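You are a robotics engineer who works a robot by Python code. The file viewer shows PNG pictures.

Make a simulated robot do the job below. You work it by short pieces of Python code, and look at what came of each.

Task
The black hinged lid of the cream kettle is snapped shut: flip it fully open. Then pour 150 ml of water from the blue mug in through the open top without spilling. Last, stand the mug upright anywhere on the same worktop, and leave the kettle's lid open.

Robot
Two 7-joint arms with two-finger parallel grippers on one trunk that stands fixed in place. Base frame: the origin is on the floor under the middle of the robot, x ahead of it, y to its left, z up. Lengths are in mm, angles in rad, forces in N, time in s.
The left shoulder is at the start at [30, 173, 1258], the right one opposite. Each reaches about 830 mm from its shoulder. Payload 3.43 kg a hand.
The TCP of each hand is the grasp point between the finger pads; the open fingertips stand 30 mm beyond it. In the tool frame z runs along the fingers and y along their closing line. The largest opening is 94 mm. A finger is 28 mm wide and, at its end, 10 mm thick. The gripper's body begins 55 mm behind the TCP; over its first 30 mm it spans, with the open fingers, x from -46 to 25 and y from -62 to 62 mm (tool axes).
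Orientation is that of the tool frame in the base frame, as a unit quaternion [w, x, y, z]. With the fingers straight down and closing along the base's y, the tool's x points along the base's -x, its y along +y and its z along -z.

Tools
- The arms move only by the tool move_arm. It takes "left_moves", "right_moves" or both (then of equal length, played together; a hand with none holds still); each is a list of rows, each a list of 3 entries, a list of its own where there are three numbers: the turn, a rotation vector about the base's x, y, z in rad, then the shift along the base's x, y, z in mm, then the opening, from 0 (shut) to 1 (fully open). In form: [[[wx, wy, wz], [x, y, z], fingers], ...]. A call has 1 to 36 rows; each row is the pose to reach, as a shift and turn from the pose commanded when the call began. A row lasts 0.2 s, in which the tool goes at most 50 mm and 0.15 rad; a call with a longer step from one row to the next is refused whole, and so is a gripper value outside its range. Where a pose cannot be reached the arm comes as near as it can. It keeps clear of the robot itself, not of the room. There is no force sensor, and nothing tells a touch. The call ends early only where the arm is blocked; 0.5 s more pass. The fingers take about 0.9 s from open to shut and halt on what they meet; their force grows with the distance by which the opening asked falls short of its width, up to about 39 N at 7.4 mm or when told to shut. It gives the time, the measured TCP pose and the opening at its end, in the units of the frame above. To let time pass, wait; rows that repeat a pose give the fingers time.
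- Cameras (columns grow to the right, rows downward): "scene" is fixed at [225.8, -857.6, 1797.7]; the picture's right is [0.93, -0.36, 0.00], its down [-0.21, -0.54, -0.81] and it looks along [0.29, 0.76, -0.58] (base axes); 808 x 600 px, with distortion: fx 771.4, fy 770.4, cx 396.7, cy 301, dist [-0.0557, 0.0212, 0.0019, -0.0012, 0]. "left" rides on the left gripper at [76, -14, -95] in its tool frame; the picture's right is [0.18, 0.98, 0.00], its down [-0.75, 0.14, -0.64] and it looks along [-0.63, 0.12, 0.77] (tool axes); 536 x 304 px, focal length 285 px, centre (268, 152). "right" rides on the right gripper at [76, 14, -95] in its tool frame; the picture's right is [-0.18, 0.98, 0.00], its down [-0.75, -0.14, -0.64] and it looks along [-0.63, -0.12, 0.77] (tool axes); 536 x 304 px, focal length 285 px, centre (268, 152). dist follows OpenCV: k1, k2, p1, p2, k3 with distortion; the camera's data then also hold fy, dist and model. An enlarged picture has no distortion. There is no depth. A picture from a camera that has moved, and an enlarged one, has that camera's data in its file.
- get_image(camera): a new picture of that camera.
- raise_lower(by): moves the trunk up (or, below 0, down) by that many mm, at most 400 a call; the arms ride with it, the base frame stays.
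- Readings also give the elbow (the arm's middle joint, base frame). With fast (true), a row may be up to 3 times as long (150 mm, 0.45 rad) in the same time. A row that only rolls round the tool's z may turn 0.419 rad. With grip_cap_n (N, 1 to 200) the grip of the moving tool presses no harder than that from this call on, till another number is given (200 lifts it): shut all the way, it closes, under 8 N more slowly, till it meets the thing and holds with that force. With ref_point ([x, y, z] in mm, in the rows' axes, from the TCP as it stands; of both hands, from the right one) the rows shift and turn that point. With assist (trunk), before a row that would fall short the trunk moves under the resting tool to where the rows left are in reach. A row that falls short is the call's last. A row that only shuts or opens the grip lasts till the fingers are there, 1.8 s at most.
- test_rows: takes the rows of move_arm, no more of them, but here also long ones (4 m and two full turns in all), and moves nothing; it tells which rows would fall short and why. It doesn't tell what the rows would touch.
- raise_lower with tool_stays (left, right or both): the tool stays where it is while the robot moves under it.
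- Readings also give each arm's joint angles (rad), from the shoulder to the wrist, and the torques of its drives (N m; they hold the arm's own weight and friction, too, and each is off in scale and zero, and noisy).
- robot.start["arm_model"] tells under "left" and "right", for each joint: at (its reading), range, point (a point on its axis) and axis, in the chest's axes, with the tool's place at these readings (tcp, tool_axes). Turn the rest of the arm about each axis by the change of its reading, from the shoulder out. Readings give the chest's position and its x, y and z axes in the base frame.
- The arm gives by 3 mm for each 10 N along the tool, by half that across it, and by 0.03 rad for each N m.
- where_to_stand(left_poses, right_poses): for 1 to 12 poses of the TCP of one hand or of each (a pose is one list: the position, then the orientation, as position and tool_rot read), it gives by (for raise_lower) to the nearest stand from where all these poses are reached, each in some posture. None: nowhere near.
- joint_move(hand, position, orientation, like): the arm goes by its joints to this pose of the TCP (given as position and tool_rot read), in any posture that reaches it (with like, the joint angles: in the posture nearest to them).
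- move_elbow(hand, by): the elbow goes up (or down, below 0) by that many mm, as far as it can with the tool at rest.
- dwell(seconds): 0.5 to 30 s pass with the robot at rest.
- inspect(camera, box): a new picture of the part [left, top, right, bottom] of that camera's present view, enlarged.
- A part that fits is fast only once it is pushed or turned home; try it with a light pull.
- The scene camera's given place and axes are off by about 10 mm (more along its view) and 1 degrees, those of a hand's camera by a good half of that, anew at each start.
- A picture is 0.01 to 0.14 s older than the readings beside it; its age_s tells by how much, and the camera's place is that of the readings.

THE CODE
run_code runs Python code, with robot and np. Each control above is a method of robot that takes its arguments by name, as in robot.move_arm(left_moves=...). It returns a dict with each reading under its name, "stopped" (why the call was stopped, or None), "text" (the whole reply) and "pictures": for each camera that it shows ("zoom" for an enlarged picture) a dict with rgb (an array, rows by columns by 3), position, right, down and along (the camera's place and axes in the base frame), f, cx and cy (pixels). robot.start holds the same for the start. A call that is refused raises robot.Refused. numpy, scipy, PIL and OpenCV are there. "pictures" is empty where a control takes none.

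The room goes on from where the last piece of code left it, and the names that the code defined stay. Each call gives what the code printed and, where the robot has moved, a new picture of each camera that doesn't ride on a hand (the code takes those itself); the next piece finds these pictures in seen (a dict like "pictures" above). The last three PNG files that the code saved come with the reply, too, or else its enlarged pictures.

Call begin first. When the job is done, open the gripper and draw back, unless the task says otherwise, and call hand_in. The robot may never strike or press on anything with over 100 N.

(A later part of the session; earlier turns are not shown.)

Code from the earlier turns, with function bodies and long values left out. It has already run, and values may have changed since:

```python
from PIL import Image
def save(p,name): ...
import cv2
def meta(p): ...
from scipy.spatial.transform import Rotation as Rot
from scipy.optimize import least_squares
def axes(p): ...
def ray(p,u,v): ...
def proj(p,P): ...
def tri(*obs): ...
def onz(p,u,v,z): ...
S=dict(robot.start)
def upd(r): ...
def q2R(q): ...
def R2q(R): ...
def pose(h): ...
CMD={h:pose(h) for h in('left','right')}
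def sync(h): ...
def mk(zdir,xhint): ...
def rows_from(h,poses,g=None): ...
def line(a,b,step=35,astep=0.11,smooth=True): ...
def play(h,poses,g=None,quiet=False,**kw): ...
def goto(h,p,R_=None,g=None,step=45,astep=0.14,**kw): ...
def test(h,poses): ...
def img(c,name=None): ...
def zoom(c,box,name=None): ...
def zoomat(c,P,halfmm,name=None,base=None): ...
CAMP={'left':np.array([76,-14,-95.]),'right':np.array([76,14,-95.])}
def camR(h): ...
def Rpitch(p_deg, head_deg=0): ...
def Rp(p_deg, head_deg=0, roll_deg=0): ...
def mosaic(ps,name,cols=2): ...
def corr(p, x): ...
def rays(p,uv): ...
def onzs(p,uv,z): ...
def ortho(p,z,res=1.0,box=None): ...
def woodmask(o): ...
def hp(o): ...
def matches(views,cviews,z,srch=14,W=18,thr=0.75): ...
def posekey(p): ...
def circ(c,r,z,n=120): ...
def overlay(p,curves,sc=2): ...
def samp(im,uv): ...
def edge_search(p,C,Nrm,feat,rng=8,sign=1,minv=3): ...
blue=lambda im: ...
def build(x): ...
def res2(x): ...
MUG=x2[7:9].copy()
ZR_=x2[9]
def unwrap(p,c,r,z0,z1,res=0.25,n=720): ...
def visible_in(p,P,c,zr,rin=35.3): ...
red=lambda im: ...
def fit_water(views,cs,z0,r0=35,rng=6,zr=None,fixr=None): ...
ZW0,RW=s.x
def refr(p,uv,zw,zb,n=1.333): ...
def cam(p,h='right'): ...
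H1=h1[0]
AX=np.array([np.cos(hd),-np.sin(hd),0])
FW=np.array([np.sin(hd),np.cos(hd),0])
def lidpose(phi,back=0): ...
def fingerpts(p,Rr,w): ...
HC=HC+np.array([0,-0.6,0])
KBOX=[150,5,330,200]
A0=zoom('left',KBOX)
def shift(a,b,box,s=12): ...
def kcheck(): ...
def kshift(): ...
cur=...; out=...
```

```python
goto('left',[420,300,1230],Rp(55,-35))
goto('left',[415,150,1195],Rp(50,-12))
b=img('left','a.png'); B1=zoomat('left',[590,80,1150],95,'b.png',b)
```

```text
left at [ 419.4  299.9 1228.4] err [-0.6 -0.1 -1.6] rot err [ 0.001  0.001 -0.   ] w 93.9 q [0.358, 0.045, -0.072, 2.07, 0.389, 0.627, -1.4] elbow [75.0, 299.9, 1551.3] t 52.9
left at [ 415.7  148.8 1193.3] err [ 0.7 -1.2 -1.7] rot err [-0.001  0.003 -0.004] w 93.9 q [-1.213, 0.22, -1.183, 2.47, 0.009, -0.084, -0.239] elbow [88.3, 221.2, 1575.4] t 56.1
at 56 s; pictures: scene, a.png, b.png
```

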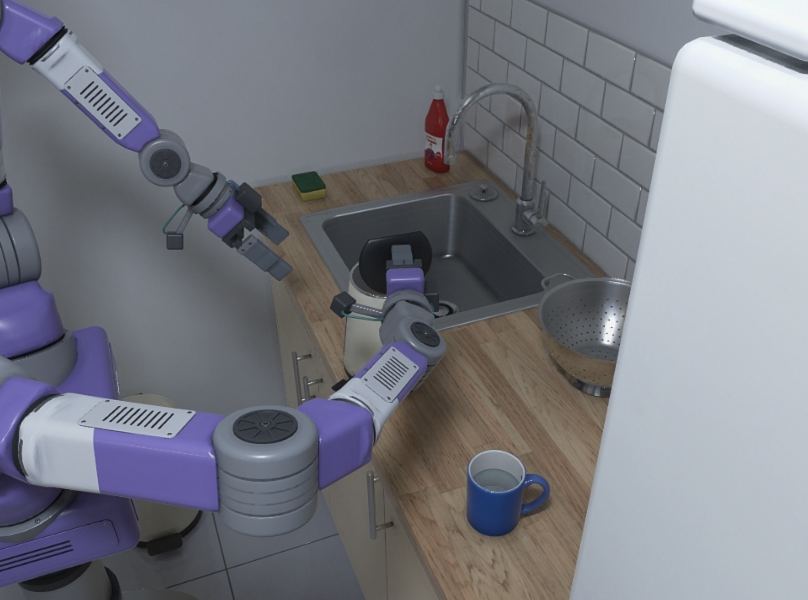

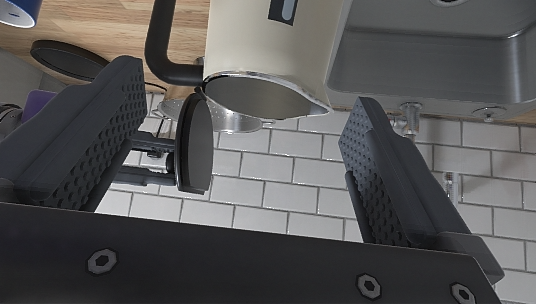

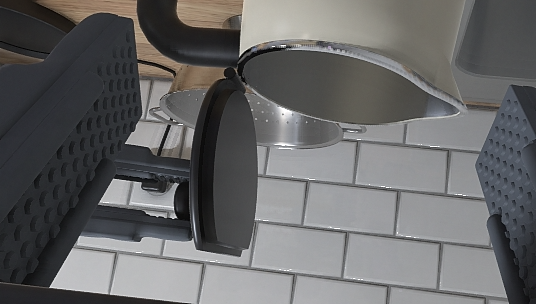

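```python
def onplane(p,u,v,P0,n):
    o,d=ray(p,u,v); return o+d*((np.array(P0)-o)@n)/(d@n)
def lidang(p,hinge,corner,spout):
    h=onplane(p,*hinge,HC-14*AX,AX); c=onplane(p,*corner,HC-38.5*AX,AX); s=onplane(p,*spout,HC,AX)
    f=lambda v:(round(float(np.degrees(np.arctan2(v[2],v@FW))),1),round(float(np.hypot(v[2],v@FW)),1))
    print('hinge',h,'lid',f(c-h),'spout',f(s-h))
lidang(B1,(230,72),(197,250),(467,110))
v=np.array([559.604,176.759,1111.295])-H1; print('closed',np.degrees(np.arctan2(v[2],v@FW)),np.hypot(v[2],v@FW))
B2=zoom('left',[160,60,240,200],'a.png'); B3=zoom('left',[170,60,230,110],'b.png')
```

```text
hinge [ 575.846   51.69  1104.811] lid (86.6, 110.2) spout (1.0, 149.5)
closed 0.898012814694743 105.19465564161719
at 56 s; pictures: a.png, b.png
```

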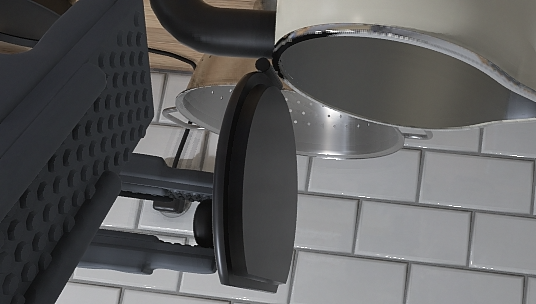

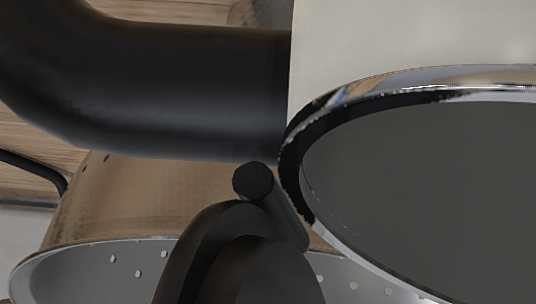

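```python
SB=[150,55,345,205]
C0=zoom('left',SB)
play('right',[lidpose(a) for a in (90,91,92)]); cur=92; print(S['right_joint torques'])
C1=zoom('left',SB)
mosaic([C0,C1],'a.png',1)
im=np.dstack([np.asarray(C0['rgb']).mean(2),np.asarray(C1['rgb']).mean(2),np.asarray(C1['rgb']).mean(2)])
Image.fromarray(cv2.resize(np.clip(im*1.4,0,255).astype('uint8'),None,fx=2,fy=2)).save('b.png')
```

```text
right at [ 580.1   20.7 1183.8] err [-1.885  0.893  1.45 ] rot err [ 0.001 -0.001 -0.001] w 22.4 q [0.703, 1.347, 1.068, 1.56, 0.548, 0.489, -0.588] elbow [292.8, -364.8, 1249.6] t 57.1
[-3.48, -10.16, 3.36, -0.61, 0.05, -0.07, 0.05]
at 57 s; pictures: scene, a.png, b.png
```

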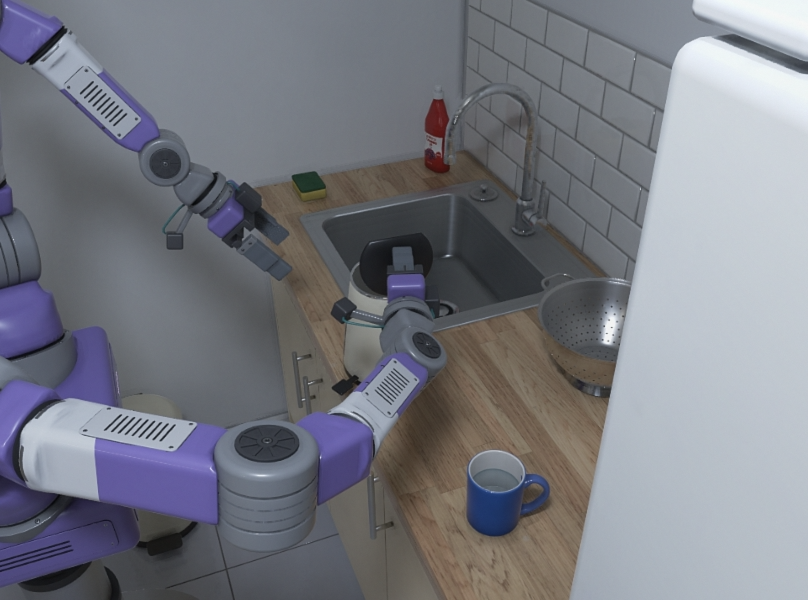

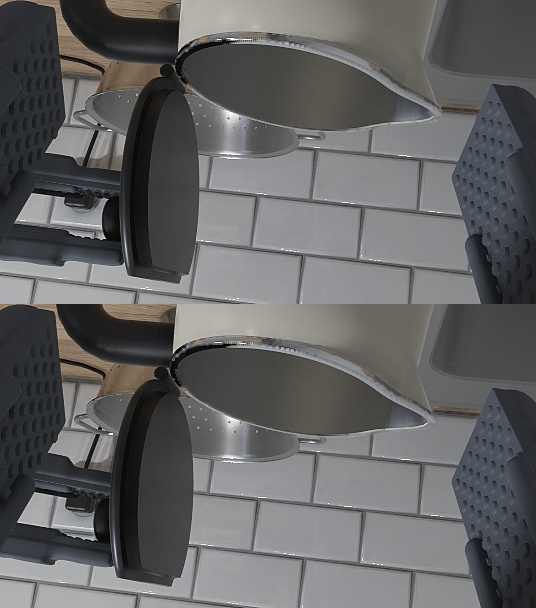

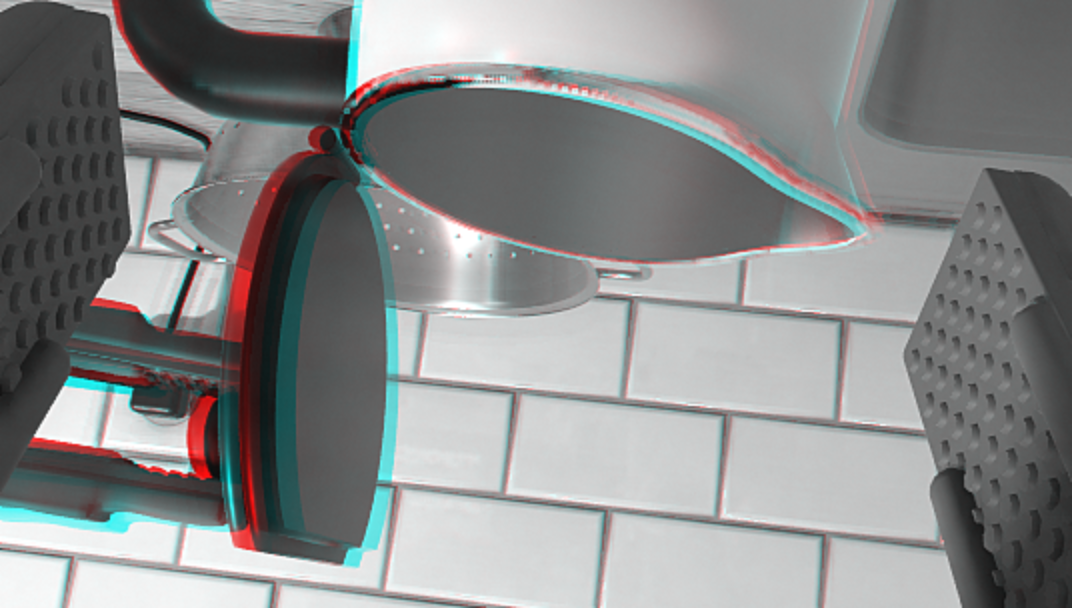

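```python
out=[C0]
for tgt in (90,88.5):
    play('right',[lidpose(a) for a in np.linspace(cur,tgt,3)[1:]],quiet=True); cur=tgt
    C=zoom('left',SB); out.append(C); print(tgt,'spout',shift(C0,C,(400,90,446,130)),'hinge',shift(C0,C,(155,55,190,90)),'lidtop',shift(C0,C,(120,255,195,290)))
play('right',[CMD['right']]*5,g=[0.2,0.23,0.26,0.3,0.34])
play('right',[CMD['right']],g=0.45)
C=zoom('left',SB); out.append(C); print('released','spout',shift(C0,C,(400,90,446,130)),'hinge',shift(C0,C,(155,55,190,90)),'lidtop',shift(C0,C,(120,255,195,290)))
mosaic(out,'a.png')
```

```text
90 spout (-1.2, -1.2, 0.95) hinge (-2.2, -0.8, 0.9) lidtop (-1.4, -0.3, 0.93)
88.5 spout (0.8, -5.1, 0.93) hinge (-0.6, -0.9, 0.89) lidtop (4.8, -0.4, 0.93)
right at [ 580.9   24.9 1184.2] err [-1.384  0.582 -1.024] rot err [ 0.002  0.001 -0.003] w 31.8 q [0.677, 1.299, 1.04, 1.567, 0.543, 0.463, -0.559] elbow [293.5, -360.1, 1265.2] t 60.5
right at [ 581.    24.9 1184.2] err [-1.284  0.582 -1.024] rot err [ 0.002  0.001 -0.003] w 41.8 q [0.677, 1.299, 1.04, 1.569, 0.543, 0.463, -0.559] elbow [293.5, -360.1, 1265.2] t 61.3
released spout (1.6, -6.2, 0.88) hinge (0.7, 0.4, 0.87) lidtop (6.5, 0.4, 0.89)
at 61 s; pictures: scene, a.png
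```

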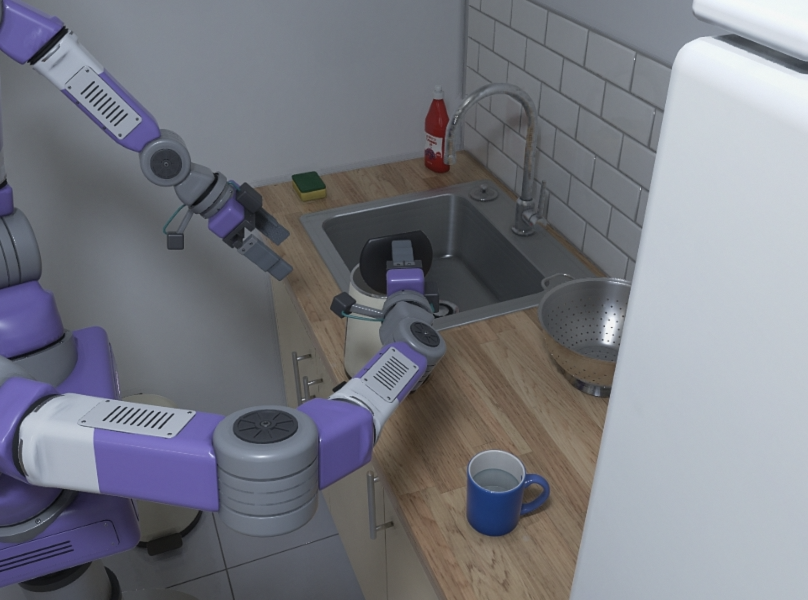

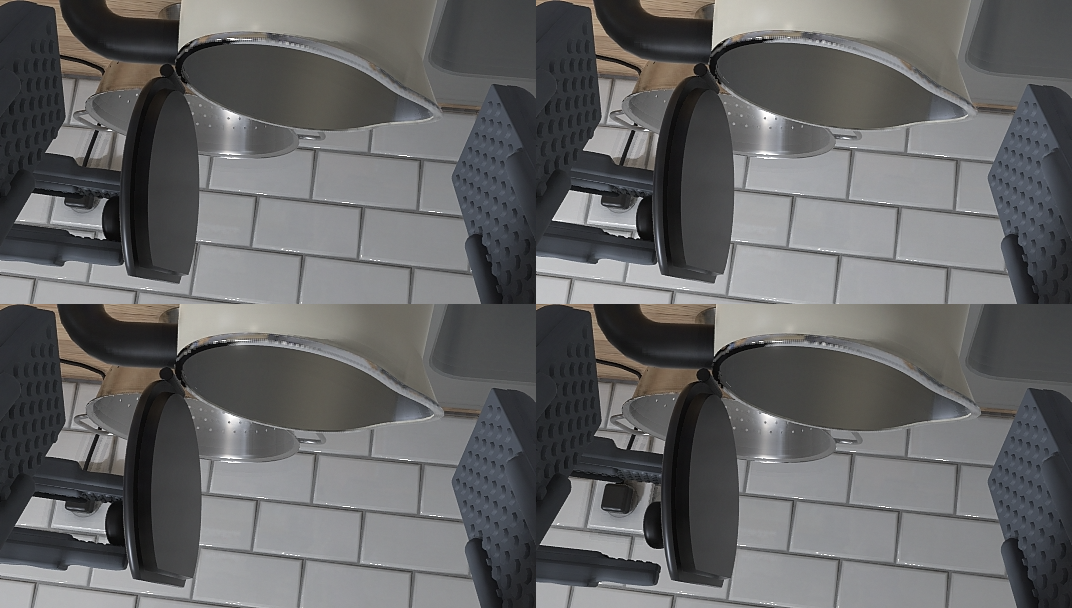

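```python
p,R_=CMD['right']; goto('right',p-R_.apply([0,0,60]),R_,step=20)
goto('right',[540,-90,1290],Rp(50,60,0) if False else lidpose(55)[1])
AM=robot.start['arm_model']
def fk(h,q,chest=None,full=False):
    m=AM[h]; Rm=np.eye(3); t=np.zeros(3); pts=[]
    for a,pt,q0,qq in zip(m['axis'],m['point'],m['at'],q):
        a=np.array(a)/np.linalg.norm(a); pt=np.array(pt); pts.append(Rm@pt+t)
        Q=Rot.from_rotvec(a*(qq-q0)).as_matrix(); t=Rm@(pt-Q@pt)+t; Rm=Rm@Q
    c=np.array(S['chest position'] if chest is None else chest)
    P=Rm@np.array(m['tcp'])+t+c; Rt=Rot.from_matrix(Rm@np.array(m['tool_axes']).T)
    return (P,Rt,np.array(pts)+c) if full else (P,Rt)
P,Rt=fk('right',S['right_joint angles']); print(P-pose('right')[0],(Rt*pose('right')[1].inv()).as_rotvec())
def ik(h,p,R_,q0,chest=None,wq=0.02,marg=0.08):
    rg=np.array(AM[h]['range']); lo,hi=rg[:,0]+marg,rg[:,1]-marg; q0=np.clip(q0,lo+1e-3,hi-1e-3)
    def f(q):
        P,Rt=fk(h,q,chest); return np.r_[(P-p)/10,(Rt*R_.inv()).as_rotvec()*20,wq*(q-q0)]
    s=least_squares(f,q0,bounds=(lo,hi),max_nfev=60); return s.x,np.linalg.norm(s.fun[:6])
rng=np.random.default_rng(0)
for hg in(-20,0):
  for roll in(180,):
    Rm_=Rp(22,hg,roll); pm=np.r_[MUG,958]-Rm_.apply([0,0,8]); sols=[]
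    for k in range(40):
        q,e=ik('right',pm,Rm_,rng.uniform(-1,1,7)*[2,1.4,2.4,0,2.8,1.8,3]+[0,0.3,0,1.6,0,0,0])
        if e<0.05: sols.append(np.r_[q,fk('right',q,full=True)[2][3]])
    print(hg,roll); print(np.array(sorted(sols,key=lambda s:s[6])).round(2))
```

```text
right at [ 562.3  -32.9 1186. ] err [-0.65  -0.439 -0.741] rot err [ 0.002  0.001 -0.003] w 41.8 q [0.819, 1.225, 1.044, 1.651, 0.534, 0.545, -0.553] elbow [264.1, -396.8, 1276.2] t 62.7
right at [ 540.6  -91.7 1288.8] err [ 0.6 -1.7 -1.2] rot err [-0.009 -0.001 -0.001] w 41.8 q [0.569, 0.531, 0.726, 1.644, 0.314, 0.737, -0.04] elbow [200.8, -342.3, 1479.5] t 64.6
[-2.498  0.226  1.285] [ 0.002  0.001 -0.   ]
-20 180
[[  -0.33    1.39   -0.64    1.73    0.43   -0.94   -2.92  340.58 -103.46 1316.26]
 [  -0.33    1.39   -0.64    1.73    0.43   -0.94   -2.92  340.58 -103.46 1316.26]
 [  -0.33    1.39   -0.64    1.73    0.43   -0.94   -2.92  340.58 -103.46 1316.26]
 [  -0.35    1.4    -0.66    1.73    0.43   -0.93   -2.9   339.7   -98.52 1314.74]
 [  -0.51    1.56   -0.88    1.73    0.44   -0.83   -2.62  324.16  -41.84 1287.27]
 [  -0.54    1.59   -0.92    1.73    0.44   -0.81   -2.56  320.38  -32.5  1280.57]
 [  -0.03    1.25   -0.26    1.73   -2.78    1.07   -0.17  345.88 -197.34 1324.71]
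 [  -0.03    1.25   -0.26    1.73   -2.78    1.07   -0.17  345.88 -197.33 1324.71]
 [  -0.03    1.25   -0.26    1.73   -2.78    1.07   -0.17  345.88 -197.32 1324.71]
 [  -0.03    1.25   -0.26    1.73   -2.78    1.07   -0.17  345.88 -197.29 1324.72]
 [  -0.03    1.25   -0.26    1.73   -2.78    1.07   -0.17  345.88 -197.28 1324.72]
 [  -0.03    1.25   -0.26    1.73   -2.78    1.07   -0.16  345.88 -197.27 1324.72]
 [  -0.22    1.32   -0.49    1.73   -2.73    1.      0.06  345.2  -141.07 1324.12]
 [  -0.49    1.54   -0.86    1.73   -2.7     0.84    0.49  326.58  -48.45 1291.52]
 [   1.1     1.98    1.29    1.73   -0.27   -1.16    1.33  192.69 -356.17 1046.15]
 [   1.08    1.93    1.24    1.73   -0.25   -1.18    1.4   199.75 -363.88 1058.84]
 [   1.07    1.9     1.22    1.73   -0.24   -1.18    1.43  203.16 -367.09 1064.95]
 [   0.96    1.68    1.02    1.73   -0.13   -1.23    1.7   235.81 -384.2  1123.77]
 [   0.79    1.47    0.77    1.73   -0.     -1.25    2.01  273.31 -376.47 1191.64]
 [   0.71    1.4     0.66    1.73    0.05   -1.25    2.13  287.95 -365.05 1218.23]
 [   0.53    1.29    0.43    1.73    0.15   -1.22    2.36  311.64 -333.14 1261.4 ]
 [   0.48    1.27    0.37    1.73    0.17   -1.22    2.42  316.57 -323.64 1270.42]
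 [   0.46    1.27    0.34    1.73    0.18   -1.21    2.44  318.76 -318.97 1274.44]
 [   0.35    1.24    0.21    1.73    0.23   -1.19    2.56  328.27 -294.77 1291.9 ]
 [   0.34    1.24    0.19    1.73    0.23   -1.18    2.58  329.25 -291.79 1293.7 ]
 [   0.02    1.24   -0.2     1.73    0.34   -1.09    2.92  344.93 -210.96 1322.94]]
0 180
[[  -0.3     1.43   -0.82    1.76   -0.08   -1.11   -2.63  345.3  -114.75 1301.25]
 [  -0.55    1.87   -1.26    1.76    0.07   -1.11   -2.03  306.98  -15.17 1204.73]
 [   1.26    1.98    1.36    1.76   -0.03   -0.73    0.96  151.82 -379.38 1039.92]
 [   1.22    1.84    1.24    1.76   -0.09   -0.73    1.19  166.81 -400.89 1072.55]
 [   0.95    1.41    0.78    1.76   -0.23   -0.82    1.96  236.36 -416.02 1198.97]
 [   0.8     1.29    0.57    1.76   -0.25   -0.87    2.23  264.98 -395.89 1243.23]
 [   0.8     1.29    0.57    1.76   -0.25   -0.87    2.23  265.05 -395.83 1243.32]
 [   0.8     1.29    0.57    1.76   -0.25   -0.87    2.24  265.23 -395.65 1243.59]
 [   0.74    1.26    0.51    1.76   -0.25   -0.89    2.31  273.32 -387.22 1255.31]
 [   0.58    1.19    0.29    1.76   -0.25   -0.93    2.54  296.02 -356.09 1285.93]
 [   0.43    1.16    0.12    1.76   -0.24   -0.97    2.71  312.08 -325.45 1305.07]
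 [   0.31    1.16   -0.04    1.76   -0.22   -1.      2.85  323.57 -296.87 1316.8 ]
 [   0.25    1.16   -0.11    1.76   -0.21   -1.01    2.92  328.42 -282.27 1321.  ]]
at 65 s; pictures: scene
```

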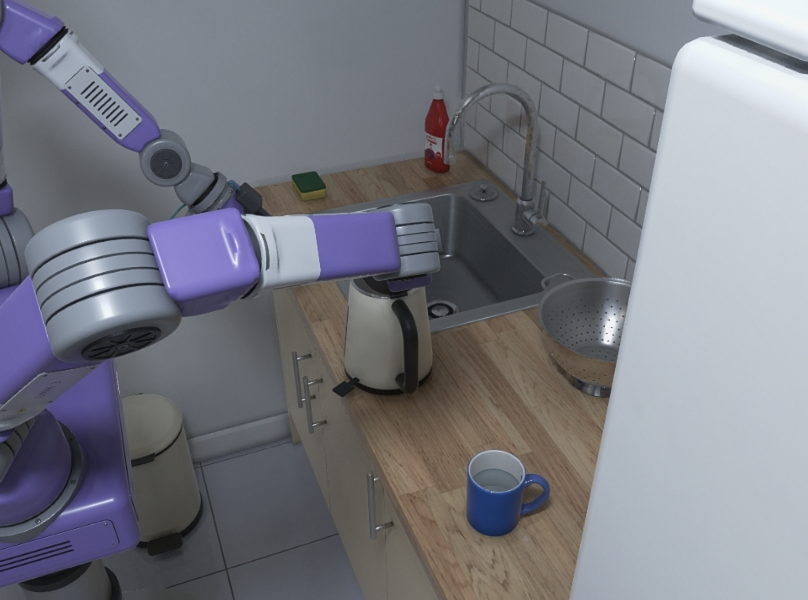

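```python
KC=np.array([594.,127.]); KZ=1108.
GZ=958.; PITCH=22; HG=-15
def grasp(hg=HG,pitch=PITCH,roll=180):
    Rm_=Rp(pitch,hg,roll); return np.r_[MUG,GZ]-Rm_.apply([0,0,8]),Rm_
def mugpose2tool(rimc,Q,hg=HG,pitch=PITCH,roll=180):
    # Q: rotation of mug from its start attitude; rimc: rim centre
    pg,Rg_=grasp(hg,pitch,roll); return np.array(rimc)+Q.apply(pg-np.r_[MUG,ZR_]),Q*Rg_
def pourmug(theta,hp,lip,hg=HG):
    h=np.radians(hp); f=np.array([np.cos(h),np.sin(h),0]); d=np.array([np.sin(h),-np.cos(h),0])
    T=Rot.from_rotvec(f*np.radians(theta)); Q=T*Rot.from_rotvec([0,0,np.radians(hp-hg)])
    return np.array(lip)-T.apply(d*38),Q
for hp in(10,25):
  for th in(0,78):
    c,Q=pourmug(th,hp,[590,148,1220 if th==0 else 1160]); pm,Rm_=mugpose2tool(c,Q); sols=[]
    for k in range(30):
        q,e=ik('right',pm,Rm_,rng.uniform(-1,1,7)*[2,1.4,2.4,0,2.8,1.8,3]+[0,0.3,0,1.6,0,0,0])
        if e<0.05: sols.append(np.r_[q,fk('right',q,full=True)[2][3]])
    print(hp,th,pm); A_=np.unique(np.array(sols).round(1),axis=0); print(A_[np.argsort(A_[:,9]+1000*np.sign(A_[:,5]))][::2])
```

```text
10 0 [ 576.097  184.135 1174.239]
[[   0.1    1.7    1.4    1.6    0.2   -1.5    1.3  347.7 -142.4 1205.9]
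 [  -1.5    1.7   -1.3    1.6   -0.7   -0.3   -1.1   97.9  137.  1321.4]
 [   1.8   -1.4    2.2    1.6    0.6   -0.2   -2.8  134.4   98.5 1400.3]
 [  -0.5    1.1    0.3    1.6    0.8   -1.     2.2  294.4  -78.3 1419.2]
 [   1.9   -1.2    2.4    1.6    0.9   -0.4    2.9  165.6   64.6 1431.3]
 [  -1.     1.1   -0.4    1.6    1.    -0.6    2.6  204.2   22.3 1448.9]
 [  -1.5    1.9   -1.5    1.6    2.2    0.4    2.4   90.   144.6 1272.9]
 [  -0.2    1.2    0.8    1.6   -2.5    1.2   -1.3  333.1 -122.5 1359.9]
 [  -0.4    1.1    0.4    1.6   -2.4    1.    -1.1  305.3  -90.6 1407.2]
 [  -1.3    1.3   -0.9    1.6   -2.4    0.3    0.   146.9   84.9 1415.1]
 [  -1.     1.1   -0.4    1.6   -2.2    0.6   -0.5  206.4   19.9 1449.3]]
10 78 [ 573.551  198.574 1187.655]
[[   0.3    2.     1.5    1.7   -0.1   -0.9    2.4  320.5 -184.2 1116.5]
 [   0.2    1.6    1.2    1.7   -0.1   -1.     2.9  349.2 -203.7 1215.4]
 [  -0.     1.3    0.7    1.7   -0.    -1.    -2.8  344.6 -172.6 1334.3]
 [  -1.3    1.5   -1.     1.7    0.1   -0.9   -1.   150.7  105.5 1370.4]
 [  -0.3    1.1    0.4    1.7    0.    -1.    -2.4  319.9 -125.7 1394.3]
 [  -0.3    1.1    0.3    1.7    0.    -1.    -2.4  313.5 -114.8 1403.3]
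 [  -0.6    1.1   -0.     1.7    0.1   -1.    -2.1  280.9  -63.6 1431.1]]
25 0 [ 567.218  179.305 1174.239]
[[  -0.1    1.1    0.7    1.7    0.5   -0.9    1.9  327.  -159.7 1386.5]
 [   1.8   -1.4    2.1    1.7   -0.3   -0.5   -2.1  136.3   96.6 1402.5]
 [  -1.2    1.3   -0.9    1.7   -0.1   -0.5   -2.4  156.2   70.6 1430.1]
 [   2.    -1.2    2.3    1.7    0.    -0.5   -2.6  169.3   53.5 1443. ]
 [  -0.5    1.     0.1    1.7    0.5   -0.7    2.5  272.7  -85.  1453.7]
 [  -0.6    1.     0.     1.7    0.5   -0.7    2.5  269.2  -80.2 1455.8]
 [   0.1    1.4    1.     1.7   -2.7    1.1   -1.5  349.5 -192.1 1306.1]
 [  -1.4    1.5   -1.2    1.7    2.8    0.6    1.3  123.   113.7 1376.2]
 [  -0.2    1.1    0.5    1.7   -2.6    0.8   -1.1  316.3 -144.8 1406.7]
 [  -0.5    1.     0.1    1.7   -2.6    0.7   -0.7  275.6  -88.9 1451.8]]
25 78 [ 561.022  192.593 1187.655]
[[   0.4    1.8    1.4    1.8    0.1   -0.6    2.4  325.6 -233.2 1141.1]
 [  -1.3    2.    -1.6    1.8    0.    -1.2   -0.3  135.3  131.7 1233.1]
 [   0.     1.1    0.6    1.8   -0.3   -0.7   -2.5  335.1 -193.7 1364.7]
 [  -0.1    1.1    0.5    1.8   -0.4   -0.8   -2.4  330.6 -182.4 1378.1]
 [  -0.1    1.1    0.4    1.8   -0.4   -0.8   -2.3  326.1 -171.5 1389.2]
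 [  -1.     1.2   -0.7    1.8   -0.3   -1.1   -1.2  220.8   27.  1426.6]
 [  -0.5    1.    -0.1    1.8   -0.4   -0.9   -1.8  282.6  -80.9 1438.6]
 [  -0.8    1.1   -0.4    1.8   -0.4   -1.    -1.5  255.2  -30.7 1442.3]
 [  -0.3    1.     0.2    1.8    2.8    0.8    1.1  309.3 -134.2 1417.3]
 [  -0.6    1.    -0.3    1.8    2.8    1.     1.5  271.4  -59.9 1441.9]
 [  -0.7    1.1   -0.4    1.8    2.8    1.     1.6  257.6  -34.8 1442.5]]
at 65 s; pictures: none, as the robot has not moved
```

```python
goto('left',[430,380,1300],Rp(60,-30))
goto('right',[470,-30,1320],Rp(75,30),g=1.0)
KW=[]
for p,R_ in [([560,110,1310],Rp(88,10)),([470,100,1230],Rp(62,10)),([470,0,1230],Rp(62,35))]:
    if KW and len(KW)==1: goto('right',[470,100,1300],Rp(70,10))
    if not goto('right',p,R_): break
    b=img('right'); KW.append(cam(zoomat('right',[594,127,1125],95,None,b)))
mosaic([overlay(p,[(circ(KC,57,1108),(255,0,0))],2) for p in KW],'a.png',1)
```

```text
left at [ 430.   381.7 1298. ] err [ 0.   1.7 -2. ] rot err [-0.004  0.003  0.001] w 93.9 q [-1.724, -0.112, -2.142, 1.712, 0.044, 0.934, -1.059] elbow [68.6, 328.1, 1539.3] t 67.1
right at [ 469.2  -30.4 1321.1] err [-0.8 -0.4  1.1] rot err [-0.001 -0.    -0.002] w 93.7 q [-0.105, 0.417, 0.489, 1.587, -0.545, 1.154, 0.204] elbow [186.4, -239.9, 1534.0] t 69.8
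STOP None clock: 71.7
left_position: [430.7, 380.5, 1299.5]
left_tool_rot: [0.251, 0.249, 0.933, -0.067]
left_grip_width: 93.9
left_joint angles: [-1.724, -0.108, -2.14, 1.71, 0.047, 0.937, -1.059]
left_joint torques: [-1.89, 9.52, 3.31, -5.77, 0.41, -0.26, -0.02]
left_elbow: [67.3, 330.6, 1539.6]
right_position: [546.2, 92.9, 1308.7]
right_tool_rot: [0.033, -0.11, 0.993, 0.003]
right_grip_width: 93.7
right_joint angles: [-0.546, 1.236, 0.408, 0.209, -0.709, 1.85, 0.332]
right_joint torques: [-4.3, -14.64, 0.31, -3.32, -0.04, -0.25, -0.02]
right_elbow: [290.7, -33.4, 1386.6]
right hand out of reach, approached as far as the arm can: row 5 (row 5: the arm is stretched; short by 8.0 mm and 0.017 rad)
right joints allow a turn about the tool's z of: [2.618, -3.316]
trunk travel left (down, up): [-375.0, 35.0]
chest position: [0.3, -1.0, 1258.0]
chest axes: [[1.0, 0.0, 0.0002], [0.0, 1.0, 0.0005], [-0.0002, -0.0005, 1.0]]
Traceback (most recent call last):
  File "code29", line 9, in <module>
    mosaic([overlay(p,[(circ(KC,57,1108),(255,0,0))],2) for p in KW],'a.png',1)
    ~~~~~~^^^^^^^^^^^^^^^^^^^^^^^^^^^^^^^^^^^^^^^^^^^^^^^^^^^^^^^^^^^^^^^^^^^^^
  File "code8", line 12, in mosaic
    Image.fromarray(np.vstack([np.hstack(ims[i:i+cols]) for i in range(0,len(ims),cols)])).save(name)
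                    ~~~~~~~~~^^^^^^^^^^^^^^^^^^^^^^^^^^^^^^^^^^^^^^^^^^^^^^^^^^^^^^^^^^^^
ValueError: need at least one array to concatenate
at 72 s; pictures: scene
```

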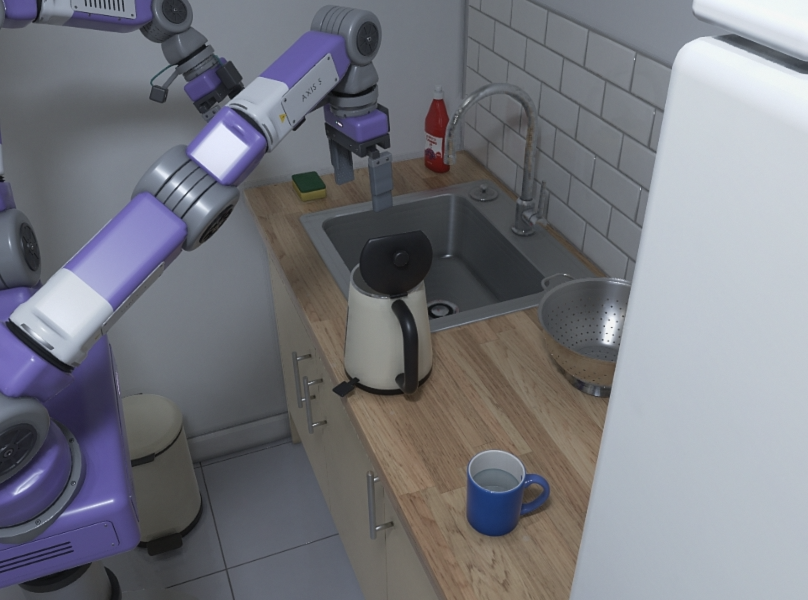

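```python
KW=[]
b=img('right'); KW.append(cam(zoomat('right',[594,127,1115],95,None,b)))
goto('right',[470,90,1300],Rp(78,10))
for p,R_ in [([470,100,1230],Rp(65,10)),([460,20,1230],Rp(62,35))]:
    if not goto('right',p,R_): break
    b=img('right'); KW.append(cam(zoomat('right',[594,127,1135],100,None,b)))
mosaic([overlay(p,[(circ(KC,57,1108),(255,0,0))],2) for p in KW],'a.png',1)
```

```text
right at [ 470.8   90.6 1301.7] err [0.8 0.6 1.7] rot err [ 0.006  0.001 -0.005] w 93.7 q [-0.45, 0.695, 0.38, 1.326, -0.635, 1.283, 0.775] elbow [231.9, -145.0, 1511.6] t 73.0
right at [ 471.2  100.1 1230.8] err [1.2 0.1 0.8] rot err [ 0.006 -0.    -0.005] w 93.7 q [-0.508, 0.656, 0.258, 1.679, -0.885, 0.853, 1.07] elbow [221.0, -144.7, 1520.1] t 74.1
right at [ 461.1   20.1 1231. ] err [1.1 0.1 1. ] rot err [ 0.002 -0.002 -0.004] w 93.7 q [-0.134, 0.438, 0.422, 1.946, -0.777, 0.592, 0.428] elbow [192.5, -232.7, 1529.9] t 75.5
at 75 s; pictures: scene, a.png
```

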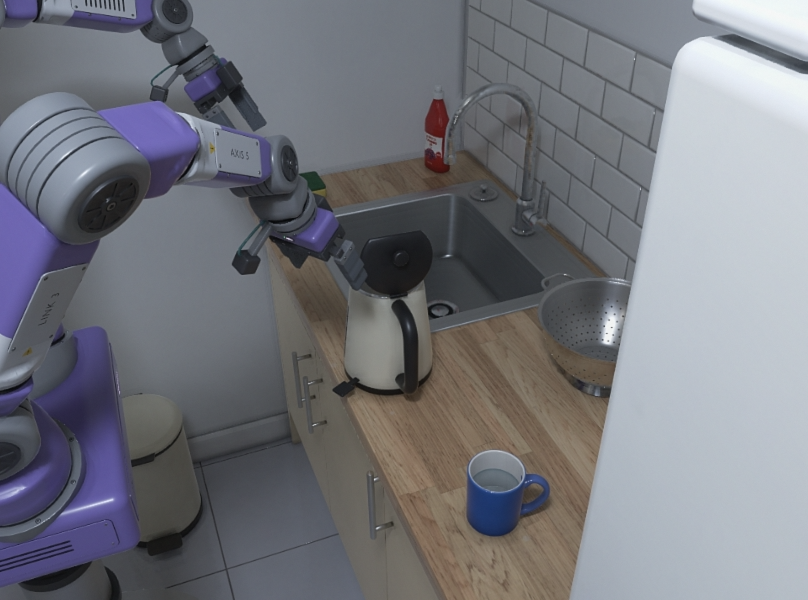

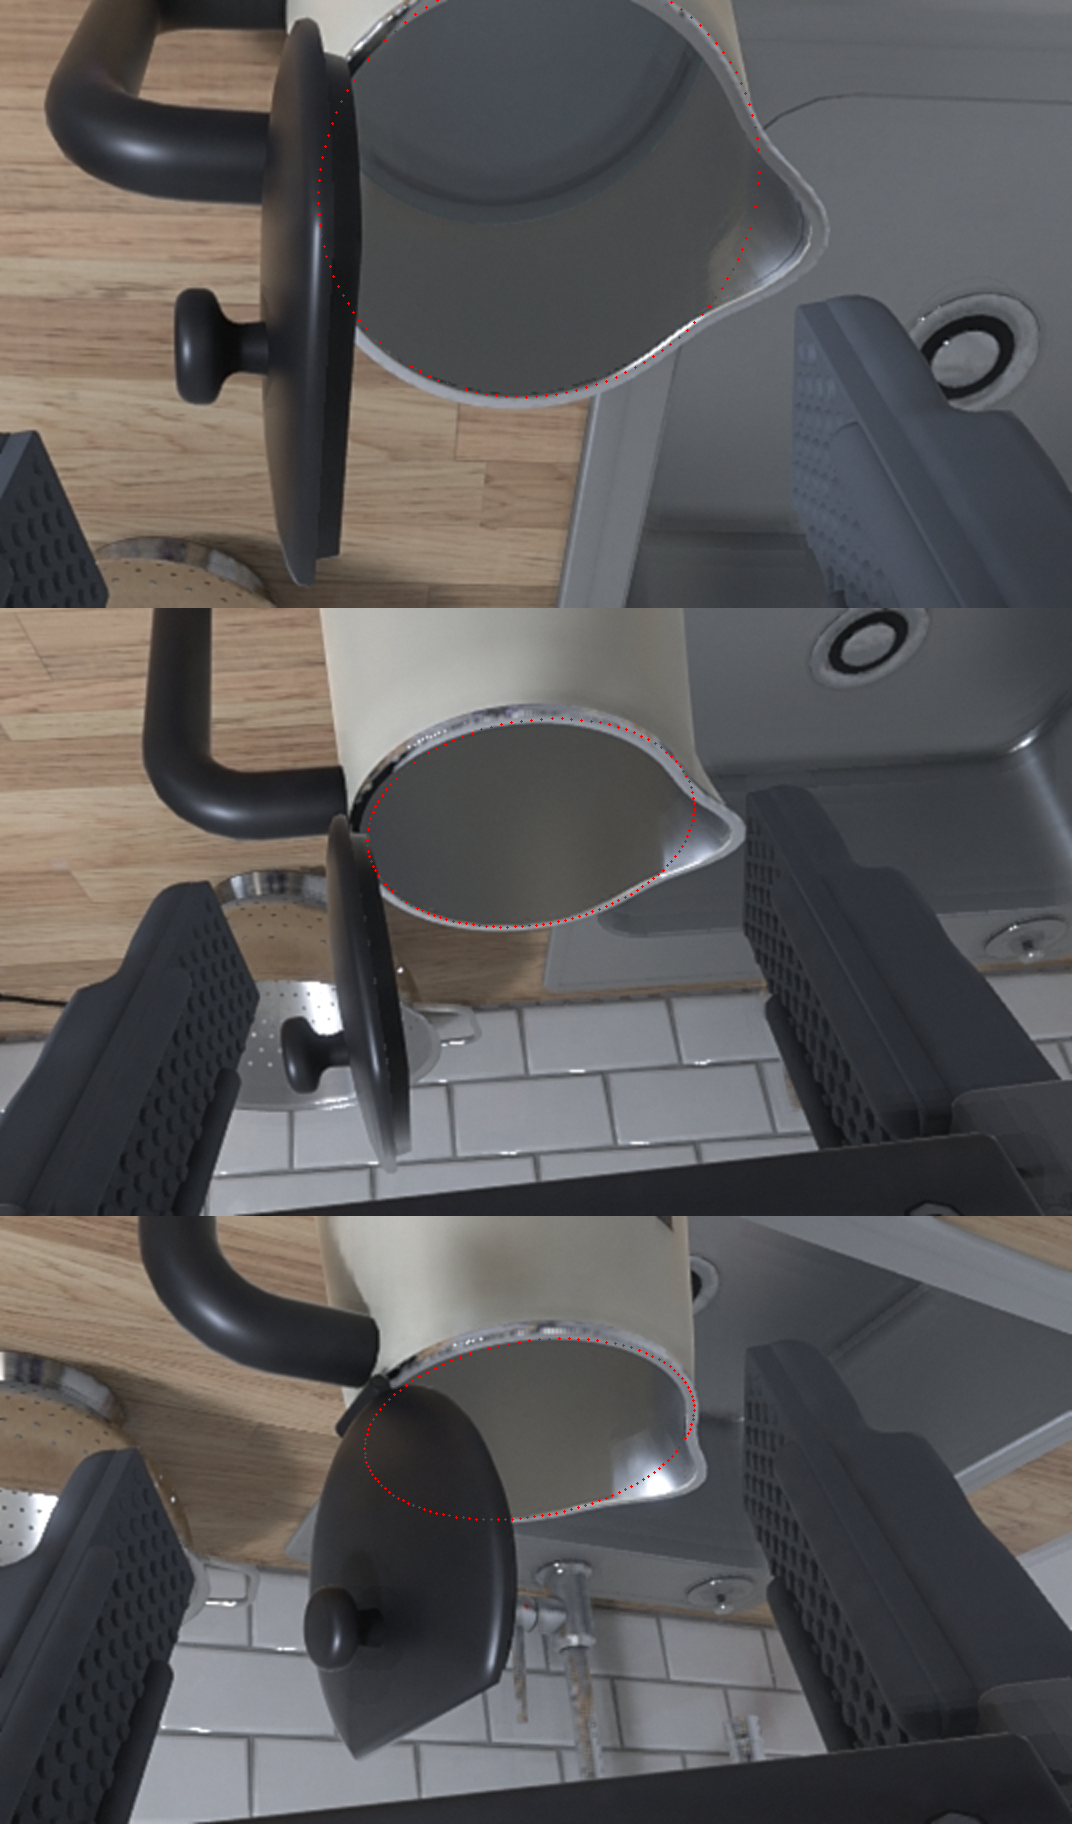

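```python
KC=np.array([594.,126.]); ZB=918.7
def rin(z): return 35.08+0.0185*(z-972.4)
zs_=np.arange(ZB+0.125,ZR_,0.25)
def vol_level(zw): return float(np.sum(np.pi*rin(zs_)**2*np.clip((zw-zs_)/0.25+.5,0,1))*0.25/1000)
def vol_tilt(th,head=0):
    t=np.radians(th); r=rin(zs_); xl=36.0-(ZR_-zs_)/np.tan(t)-head/np.sin(t); u=np.clip(xl/r,-1,1)
    return float(np.sum(r*r*(np.arccos(u)-u*np.sqrt(1-u*u)))*0.25/1000)
V0=vol_level(ZW0); print('V0',V0,[(t,round(V0-vol_tilt(t))) for t in(42,44,50,55,60,65,68,70,71,72,73,74,75,76,78)])
HG=-28; PITCH=28; GZ=960.; EE=12; HP=-30
RGm=Rp(PITCH,HG); PGm=np.r_[MUG,GZ]-RGm.apply([0,0,EE]); RIM0=np.r_[MUG,ZR_]
def m2t(rimc,Q): return np.array(rimc)+Q.apply(PGm-RIM0),Q*RGm
def box(x0,x1,y0,y1,z0,z1,st=5):
    g=np.meshgrid(*[np.linspace(a,b,max(2,int((b-a)/st)+1)) for a,b in((x0,x1),(y0,y1),(z0,z1))]); return np.stack([k.ravel() for k in g],1)
tool=np.vstack([box(-14,14,38,50,5,30),box(-14,14,-50,-38,5,30),box(-16,16,38,58,-55,5),box(-16,16,-58,-38,-55,5),box(-46,25,-62,62,-85,-55),box(-62,40,-50,50,-150,-85,8),box(30,105,-32,4,-125,-80,6),box(-55,55,-55,55,-260,-150,10)])
mugp=np.vstack([circ(MUG,39.6-0.02*(ZR_-z),z,48) for z in np.linspace(911,ZR_,20)]+[np.array([[MUG[0]+r*np.cos(-0.43),MUG[1]+r*np.sin(-0.43),z] for r in np.linspace(39,78,9) for z in np.linspace(925,1000,12)])])
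cloud=np.vstack([PGm+RGm.apply(tool),mugp])-RIM0
from scipy.spatial import cKDTree
kp=[circ(KC,61+0.1*(1110-z),z,120) for z in np.arange(1110,915,-4)]
kp+=[np.array([[*(KC+FW[:2]*r+AX[:2]*w),z] for r in np.arange(50,84,3) for w in np.arange(-(84-r)*0.9-5,(84-r)*0.9+5,3) for z in np.arange(1111,1111-(88-r),-4)])]
Hn=np.array([590.5,64,1110]); Ql=Rot.from_rotvec(AX*np.radians(85))
lidp=np.array([Hn+Ql.apply(AX*w+FW*r+[0,0,t]) for r in np.arange(0,108,3) for w in np.arange(-60,61,3) for t in(-8,2,10) if (r-61)**2+w*w<61**2])
KT=cKDTree(np.vstack(kp)); LT=cKDTree(lidp)
def clear(c,Q):
    P=c+Q.apply(cloud); return KT.query(P)[0].min(),LT.query(P)[0].min()
def dvec(hp): h=np.radians(hp); return np.array([np.sin(h),-np.cos(h),0])
for hp in(-30,-45):
  for th in(0,20,35,44,50,60,70,76):
    for zl in range(1260,1110,-2):
        c,Q=pourmug(th,hp,np.r_[KC,zl]-8*dvec(hp),HG); k,l=clear(c,Q)
        if k<12: break
    print(hp,th,'lip above rim',zl+2-1108,'lid clearance',round(l))
goto('right',[420,-150,1350],Rp(72,25))
goto('right',[450,-390,1330],Rp(80,30))
```

```text
V0 201.7016093283705 [(42, -9), (44, 0), (50, 31), (55, 62), (60, 92), (65, 119), (68, 135), (70, 144), (71, 149), (72, 153), (73, 157), (74, 162), (75, 166), (76, 169), (78, 177)]
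-30 0 lip above rim 112 lid clearance 35
-30 20 lip above rim 104 lid clearance 42
-30 35 lip above rim 94 lid clearance 39
-30 44 lip above rim 80 lid clearance 40
-30 50 lip above rim 68 lid clearance 38
-30 60 lip above rim 62 lid clearance 35
-30 70 lip above rim 54 lid clearance 34
-30 76 lip above rim 50 lid clearance 35
-45 0 lip above rim 112 lid clearance 30
-45 20 lip above rim 104 lid clearance 40
-45 35 lip above rim 94 lid clearance 39
-45 44 lip above rim 74 lid clearance 40
-45 50 lip above rim 64 lid clearance 39
-45 60 lip above rim 62 lid clearance 34
-45 70 lip above rim 54 lid clearance 27
-45 76 lip above rim 50 lid clearance 23
right at [ 421.4 -151.2 1350.9] err [ 1.4 -1.2  0.9] rot err [0.01  0.004 0.   ] w 93.7 q [0.162, 0.056, 0.452, 1.798, -0.332, 1.096, -0.073] elbow [83.2, -276.5, 1564.3] t 77.4
right at [ 451.3 -390.  1329.7] err [ 1.3  0.  -0.3] rot err [0.005 0.006 0.001] w 93.7 q [0.468, 0.255, 0.201, 1.321, -0.258, 1.361, -0.799] elbow [135.9, -320.0, 1529.0] t 79.6
at 80 s; pictures: scene
```

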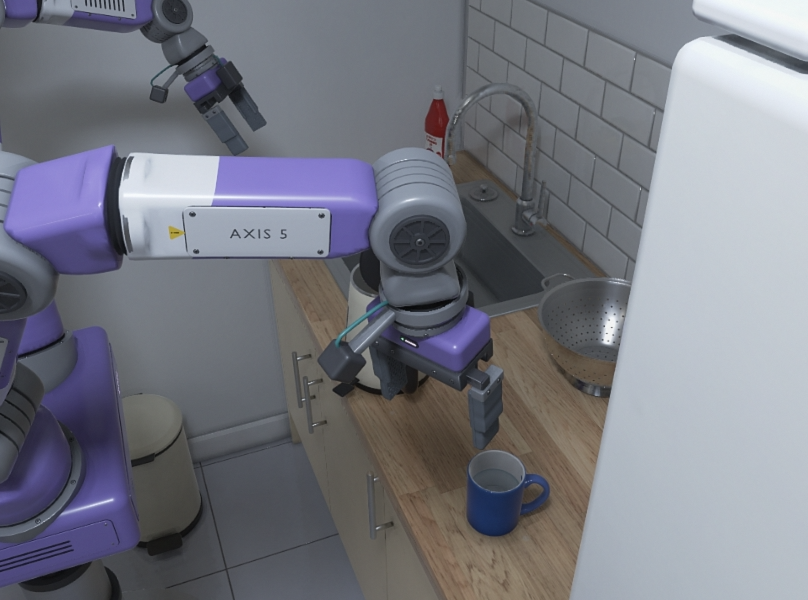

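```python
def lipz(th): return 1108+np.interp(th,[0,20,35,44,50,60,70,80],[120,108,95,80,70,62,55,50])
def pourpose(th,hp=None,s=8):
    hp=HP if hp is None else hp
    c,Q=pourmug(th,hp,np.r_[KC,lipz(th)]-s*dvec(hp),HG); return m2t(c,Q)
zt=RGm.apply([0,0,1]); I3=Rot.identity()
for nm,(p,R_) in [('grasp',(PGm,RGm)),('mid',(np.array([470,50,1310.]),RGm)),('p0',pourpose(0)),('p72',pourpose(72))]:
    for q0 in([0.3,0.5,0.3,1.8,0,-0.5,-0.3],[-0.3,0.8,-0.3,1.8,0,-0.5,0.3]):
        q,e=ik('left',p,R_,q0); print(nm,p,q,round(e,3),fk('left',q,full=True)[2][3])
way=[(np.array([430,200,1300.]),Rp(55,-28)),(np.array([450,-100,1230.]),Rp(45,-28)),(PGm-100*zt,RGm),(PGm,RGm),(PGm+[0,0,60],RGm),(np.array([560,-160,1300.]),RGm),(np.array([560,200,1300.]),RGm),pourpose(0),pourpose(40),pourpose(76)]
test('left',way)
```

```text
grasp [ 604.695 -233.817  965.634] [-0.427  1.584  0.147  1.141  0.37  -0.578 -0.735] 0.0 [ 321.344   30.046 1268.145]
grasp [ 604.695 -233.817  965.634] [-0.727  1.615 -0.35   1.141  0.314 -0.464 -0.111] 0.0 [ 278.015  -34.872 1283.182]
mid [ 470.   50. 1310.] [ 0.026  0.091  0.341  2.299  0.212 -0.196 -0.597] 0.0 [  93.11   272.708 1560.244]
mid [ 470.   50. 1310.] [-0.595  0.09  -0.307  2.299 -0.065 -0.192 -0.294] 0.0 [  88.171  257.787 1565.723]
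p0 [ 607.824  171.135 1186.876] [ 0.739  0.705  0.761  1.848 -0.438 -0.088 -0.562] 0.0 [ 215.693  379.395 1426.418]
p0 [ 607.824  171.135 1186.876] [-0.129  0.601 -0.397  1.848 -1.216 -0.591  0.641] 0.0 [ 239.73   245.53  1494.959]
p72 [ 614.251  182.267 1185.432] [-0.044  0.697 -0.161  2.045 -0.112 -1.02  -1.497] 0.0 [ 264.221  245.912 1470.711]
p72 [ 614.251  182.267 1185.432] [-0.657  0.996 -0.963  2.045 -0.127 -1.092 -0.833] 0.0 [ 271.195   87.485 1457.694]
every row is in reach
at 80 s; pictures: scene
```

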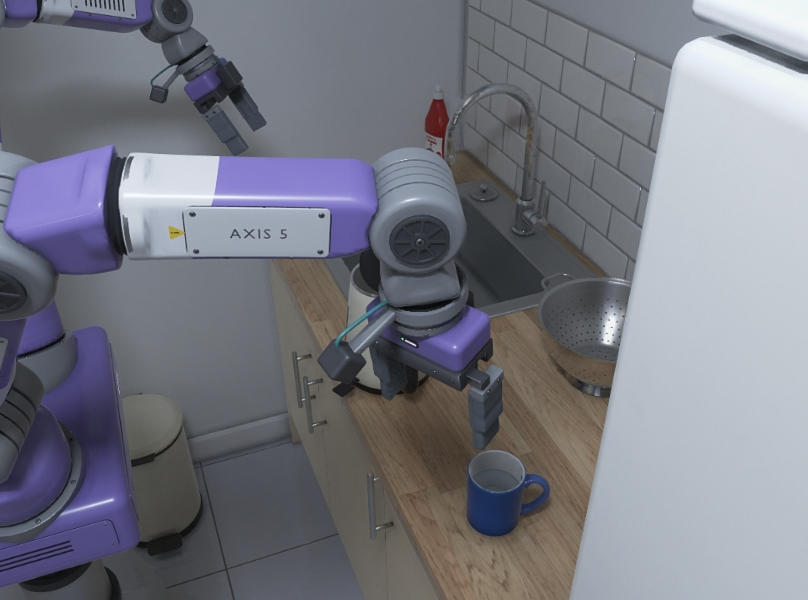

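```python
r=upd(robot.joint_move(hand='left',position=[430,370,1320],orientation=R2q(Rp(55,-28)),like=[0.4,0.1,0.1,1.9,0.0,0.6,-0.9])); sync('left'); print(r['text'][:420])
goto('left',[430,200,1320],Rp(55,-28))
goto('left',[440,-60,1260],Rp(48,-28))
goto('left',PGm-130*zt+[0,0,30],RGm)
img('left','a.png')
```

```text
clock: 84.3
left_position: [430.9, 370.8, 1319.7]
left_tool_rot: [0.289, 0.231, 0.926, -0.075]
left_grip_width: 93.9
left_joint angles: [-0.295, 0.009, -0.789, 1.751, 0.279, 0.92, -1.194]
left_joint torques: [-2.18, -4.45, 2.84, -5.94, 0.4, -0.21, 0.06]
left_elbow: [62.3, 299.4, 1554.6]
right_position: [451.8, -389.7, 1329.7]
right_tool_rot: [0.082, -0.258, 0.962, 0.025]
right_grip_width: 93.7
right_joint angles: [0.
left at [ 428.9  198.3 1319.5] err [-1.1 -1.7 -0.5] rot err [ 0.004 -0.01   0.004] w 93.9 q [-0.438, -0.103, -0.396, 2.059, -0.148, 0.642, -0.459] elbow [36.9, 294.4, 1560.4] t 85.8
left at [ 439.7  -59.7 1261. ] err [-0.3  0.3  1. ] rot err [ 0.009 -0.007 -0.001] w 93.9 q [-0.976, 0.358, -0.393, 2.112, -0.941, 0.251, 0.904] elbow [120.8, 167.9, 1567.6] t 88.1
left at [ 502.4 -179.7 1057.3] err [-0.948  0.23   0.635] rot err [ 0.004 -0.006  0.002] w 93.9 q [-1.368, 1.534, -0.915, 1.871, -0.047, -0.668, 0.906] elbow [124.2, -121.7, 1355.3] t 90.8
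at 91 s; pictures: scene, a.png
```

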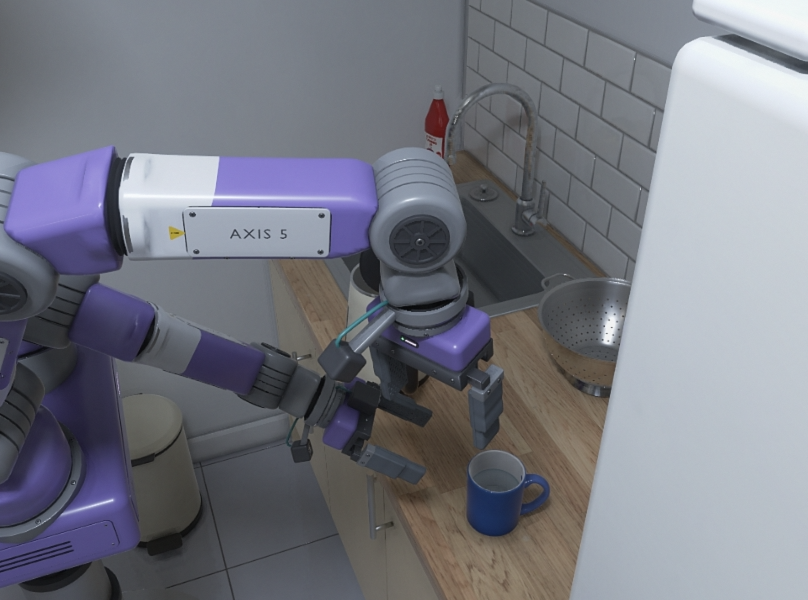

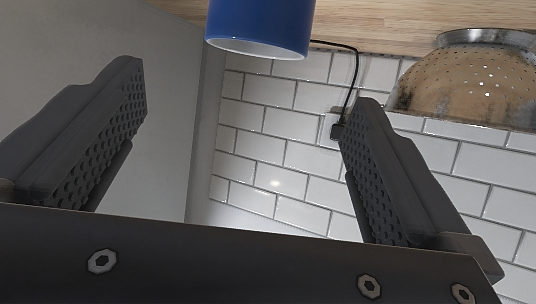

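```python
r=upd(robot.move_elbow(hand='left',by=120)); print(S['left_elbow'],S['left_joint angles'],S['left_position'],r['stopped'])
p,R_=pose('left'); cp=p+R_.apply(CAMP['left']); print('cam',cp)
b=img('scene'); z_=zoomat('scene',(p+cp)/2,120,None,b)
save({'rgb':overlay(z_,[(np.array([cp,cp-[0,0,10],cp-[0,0,20],cp-[0,0,30]]),(255,0,0)),(fingerpts(p,R_,94),(0,255,0)),(np.array([p+R_.apply([x_,y_,-55]) for x_ in(-46,25) for y_ in(-62,62)]),(255,255,0))],2)},'a.png')
```

```text
[228.2, -25.3, 1421.1] [-0.927, 1.204, -0.37, 1.869, 0.269, -0.738, -0.009] [502.6, -179.7, 1057.6] None
cam [ 390.478 -136.122 1034.651]
at 92 s; pictures: scene, a.png
```

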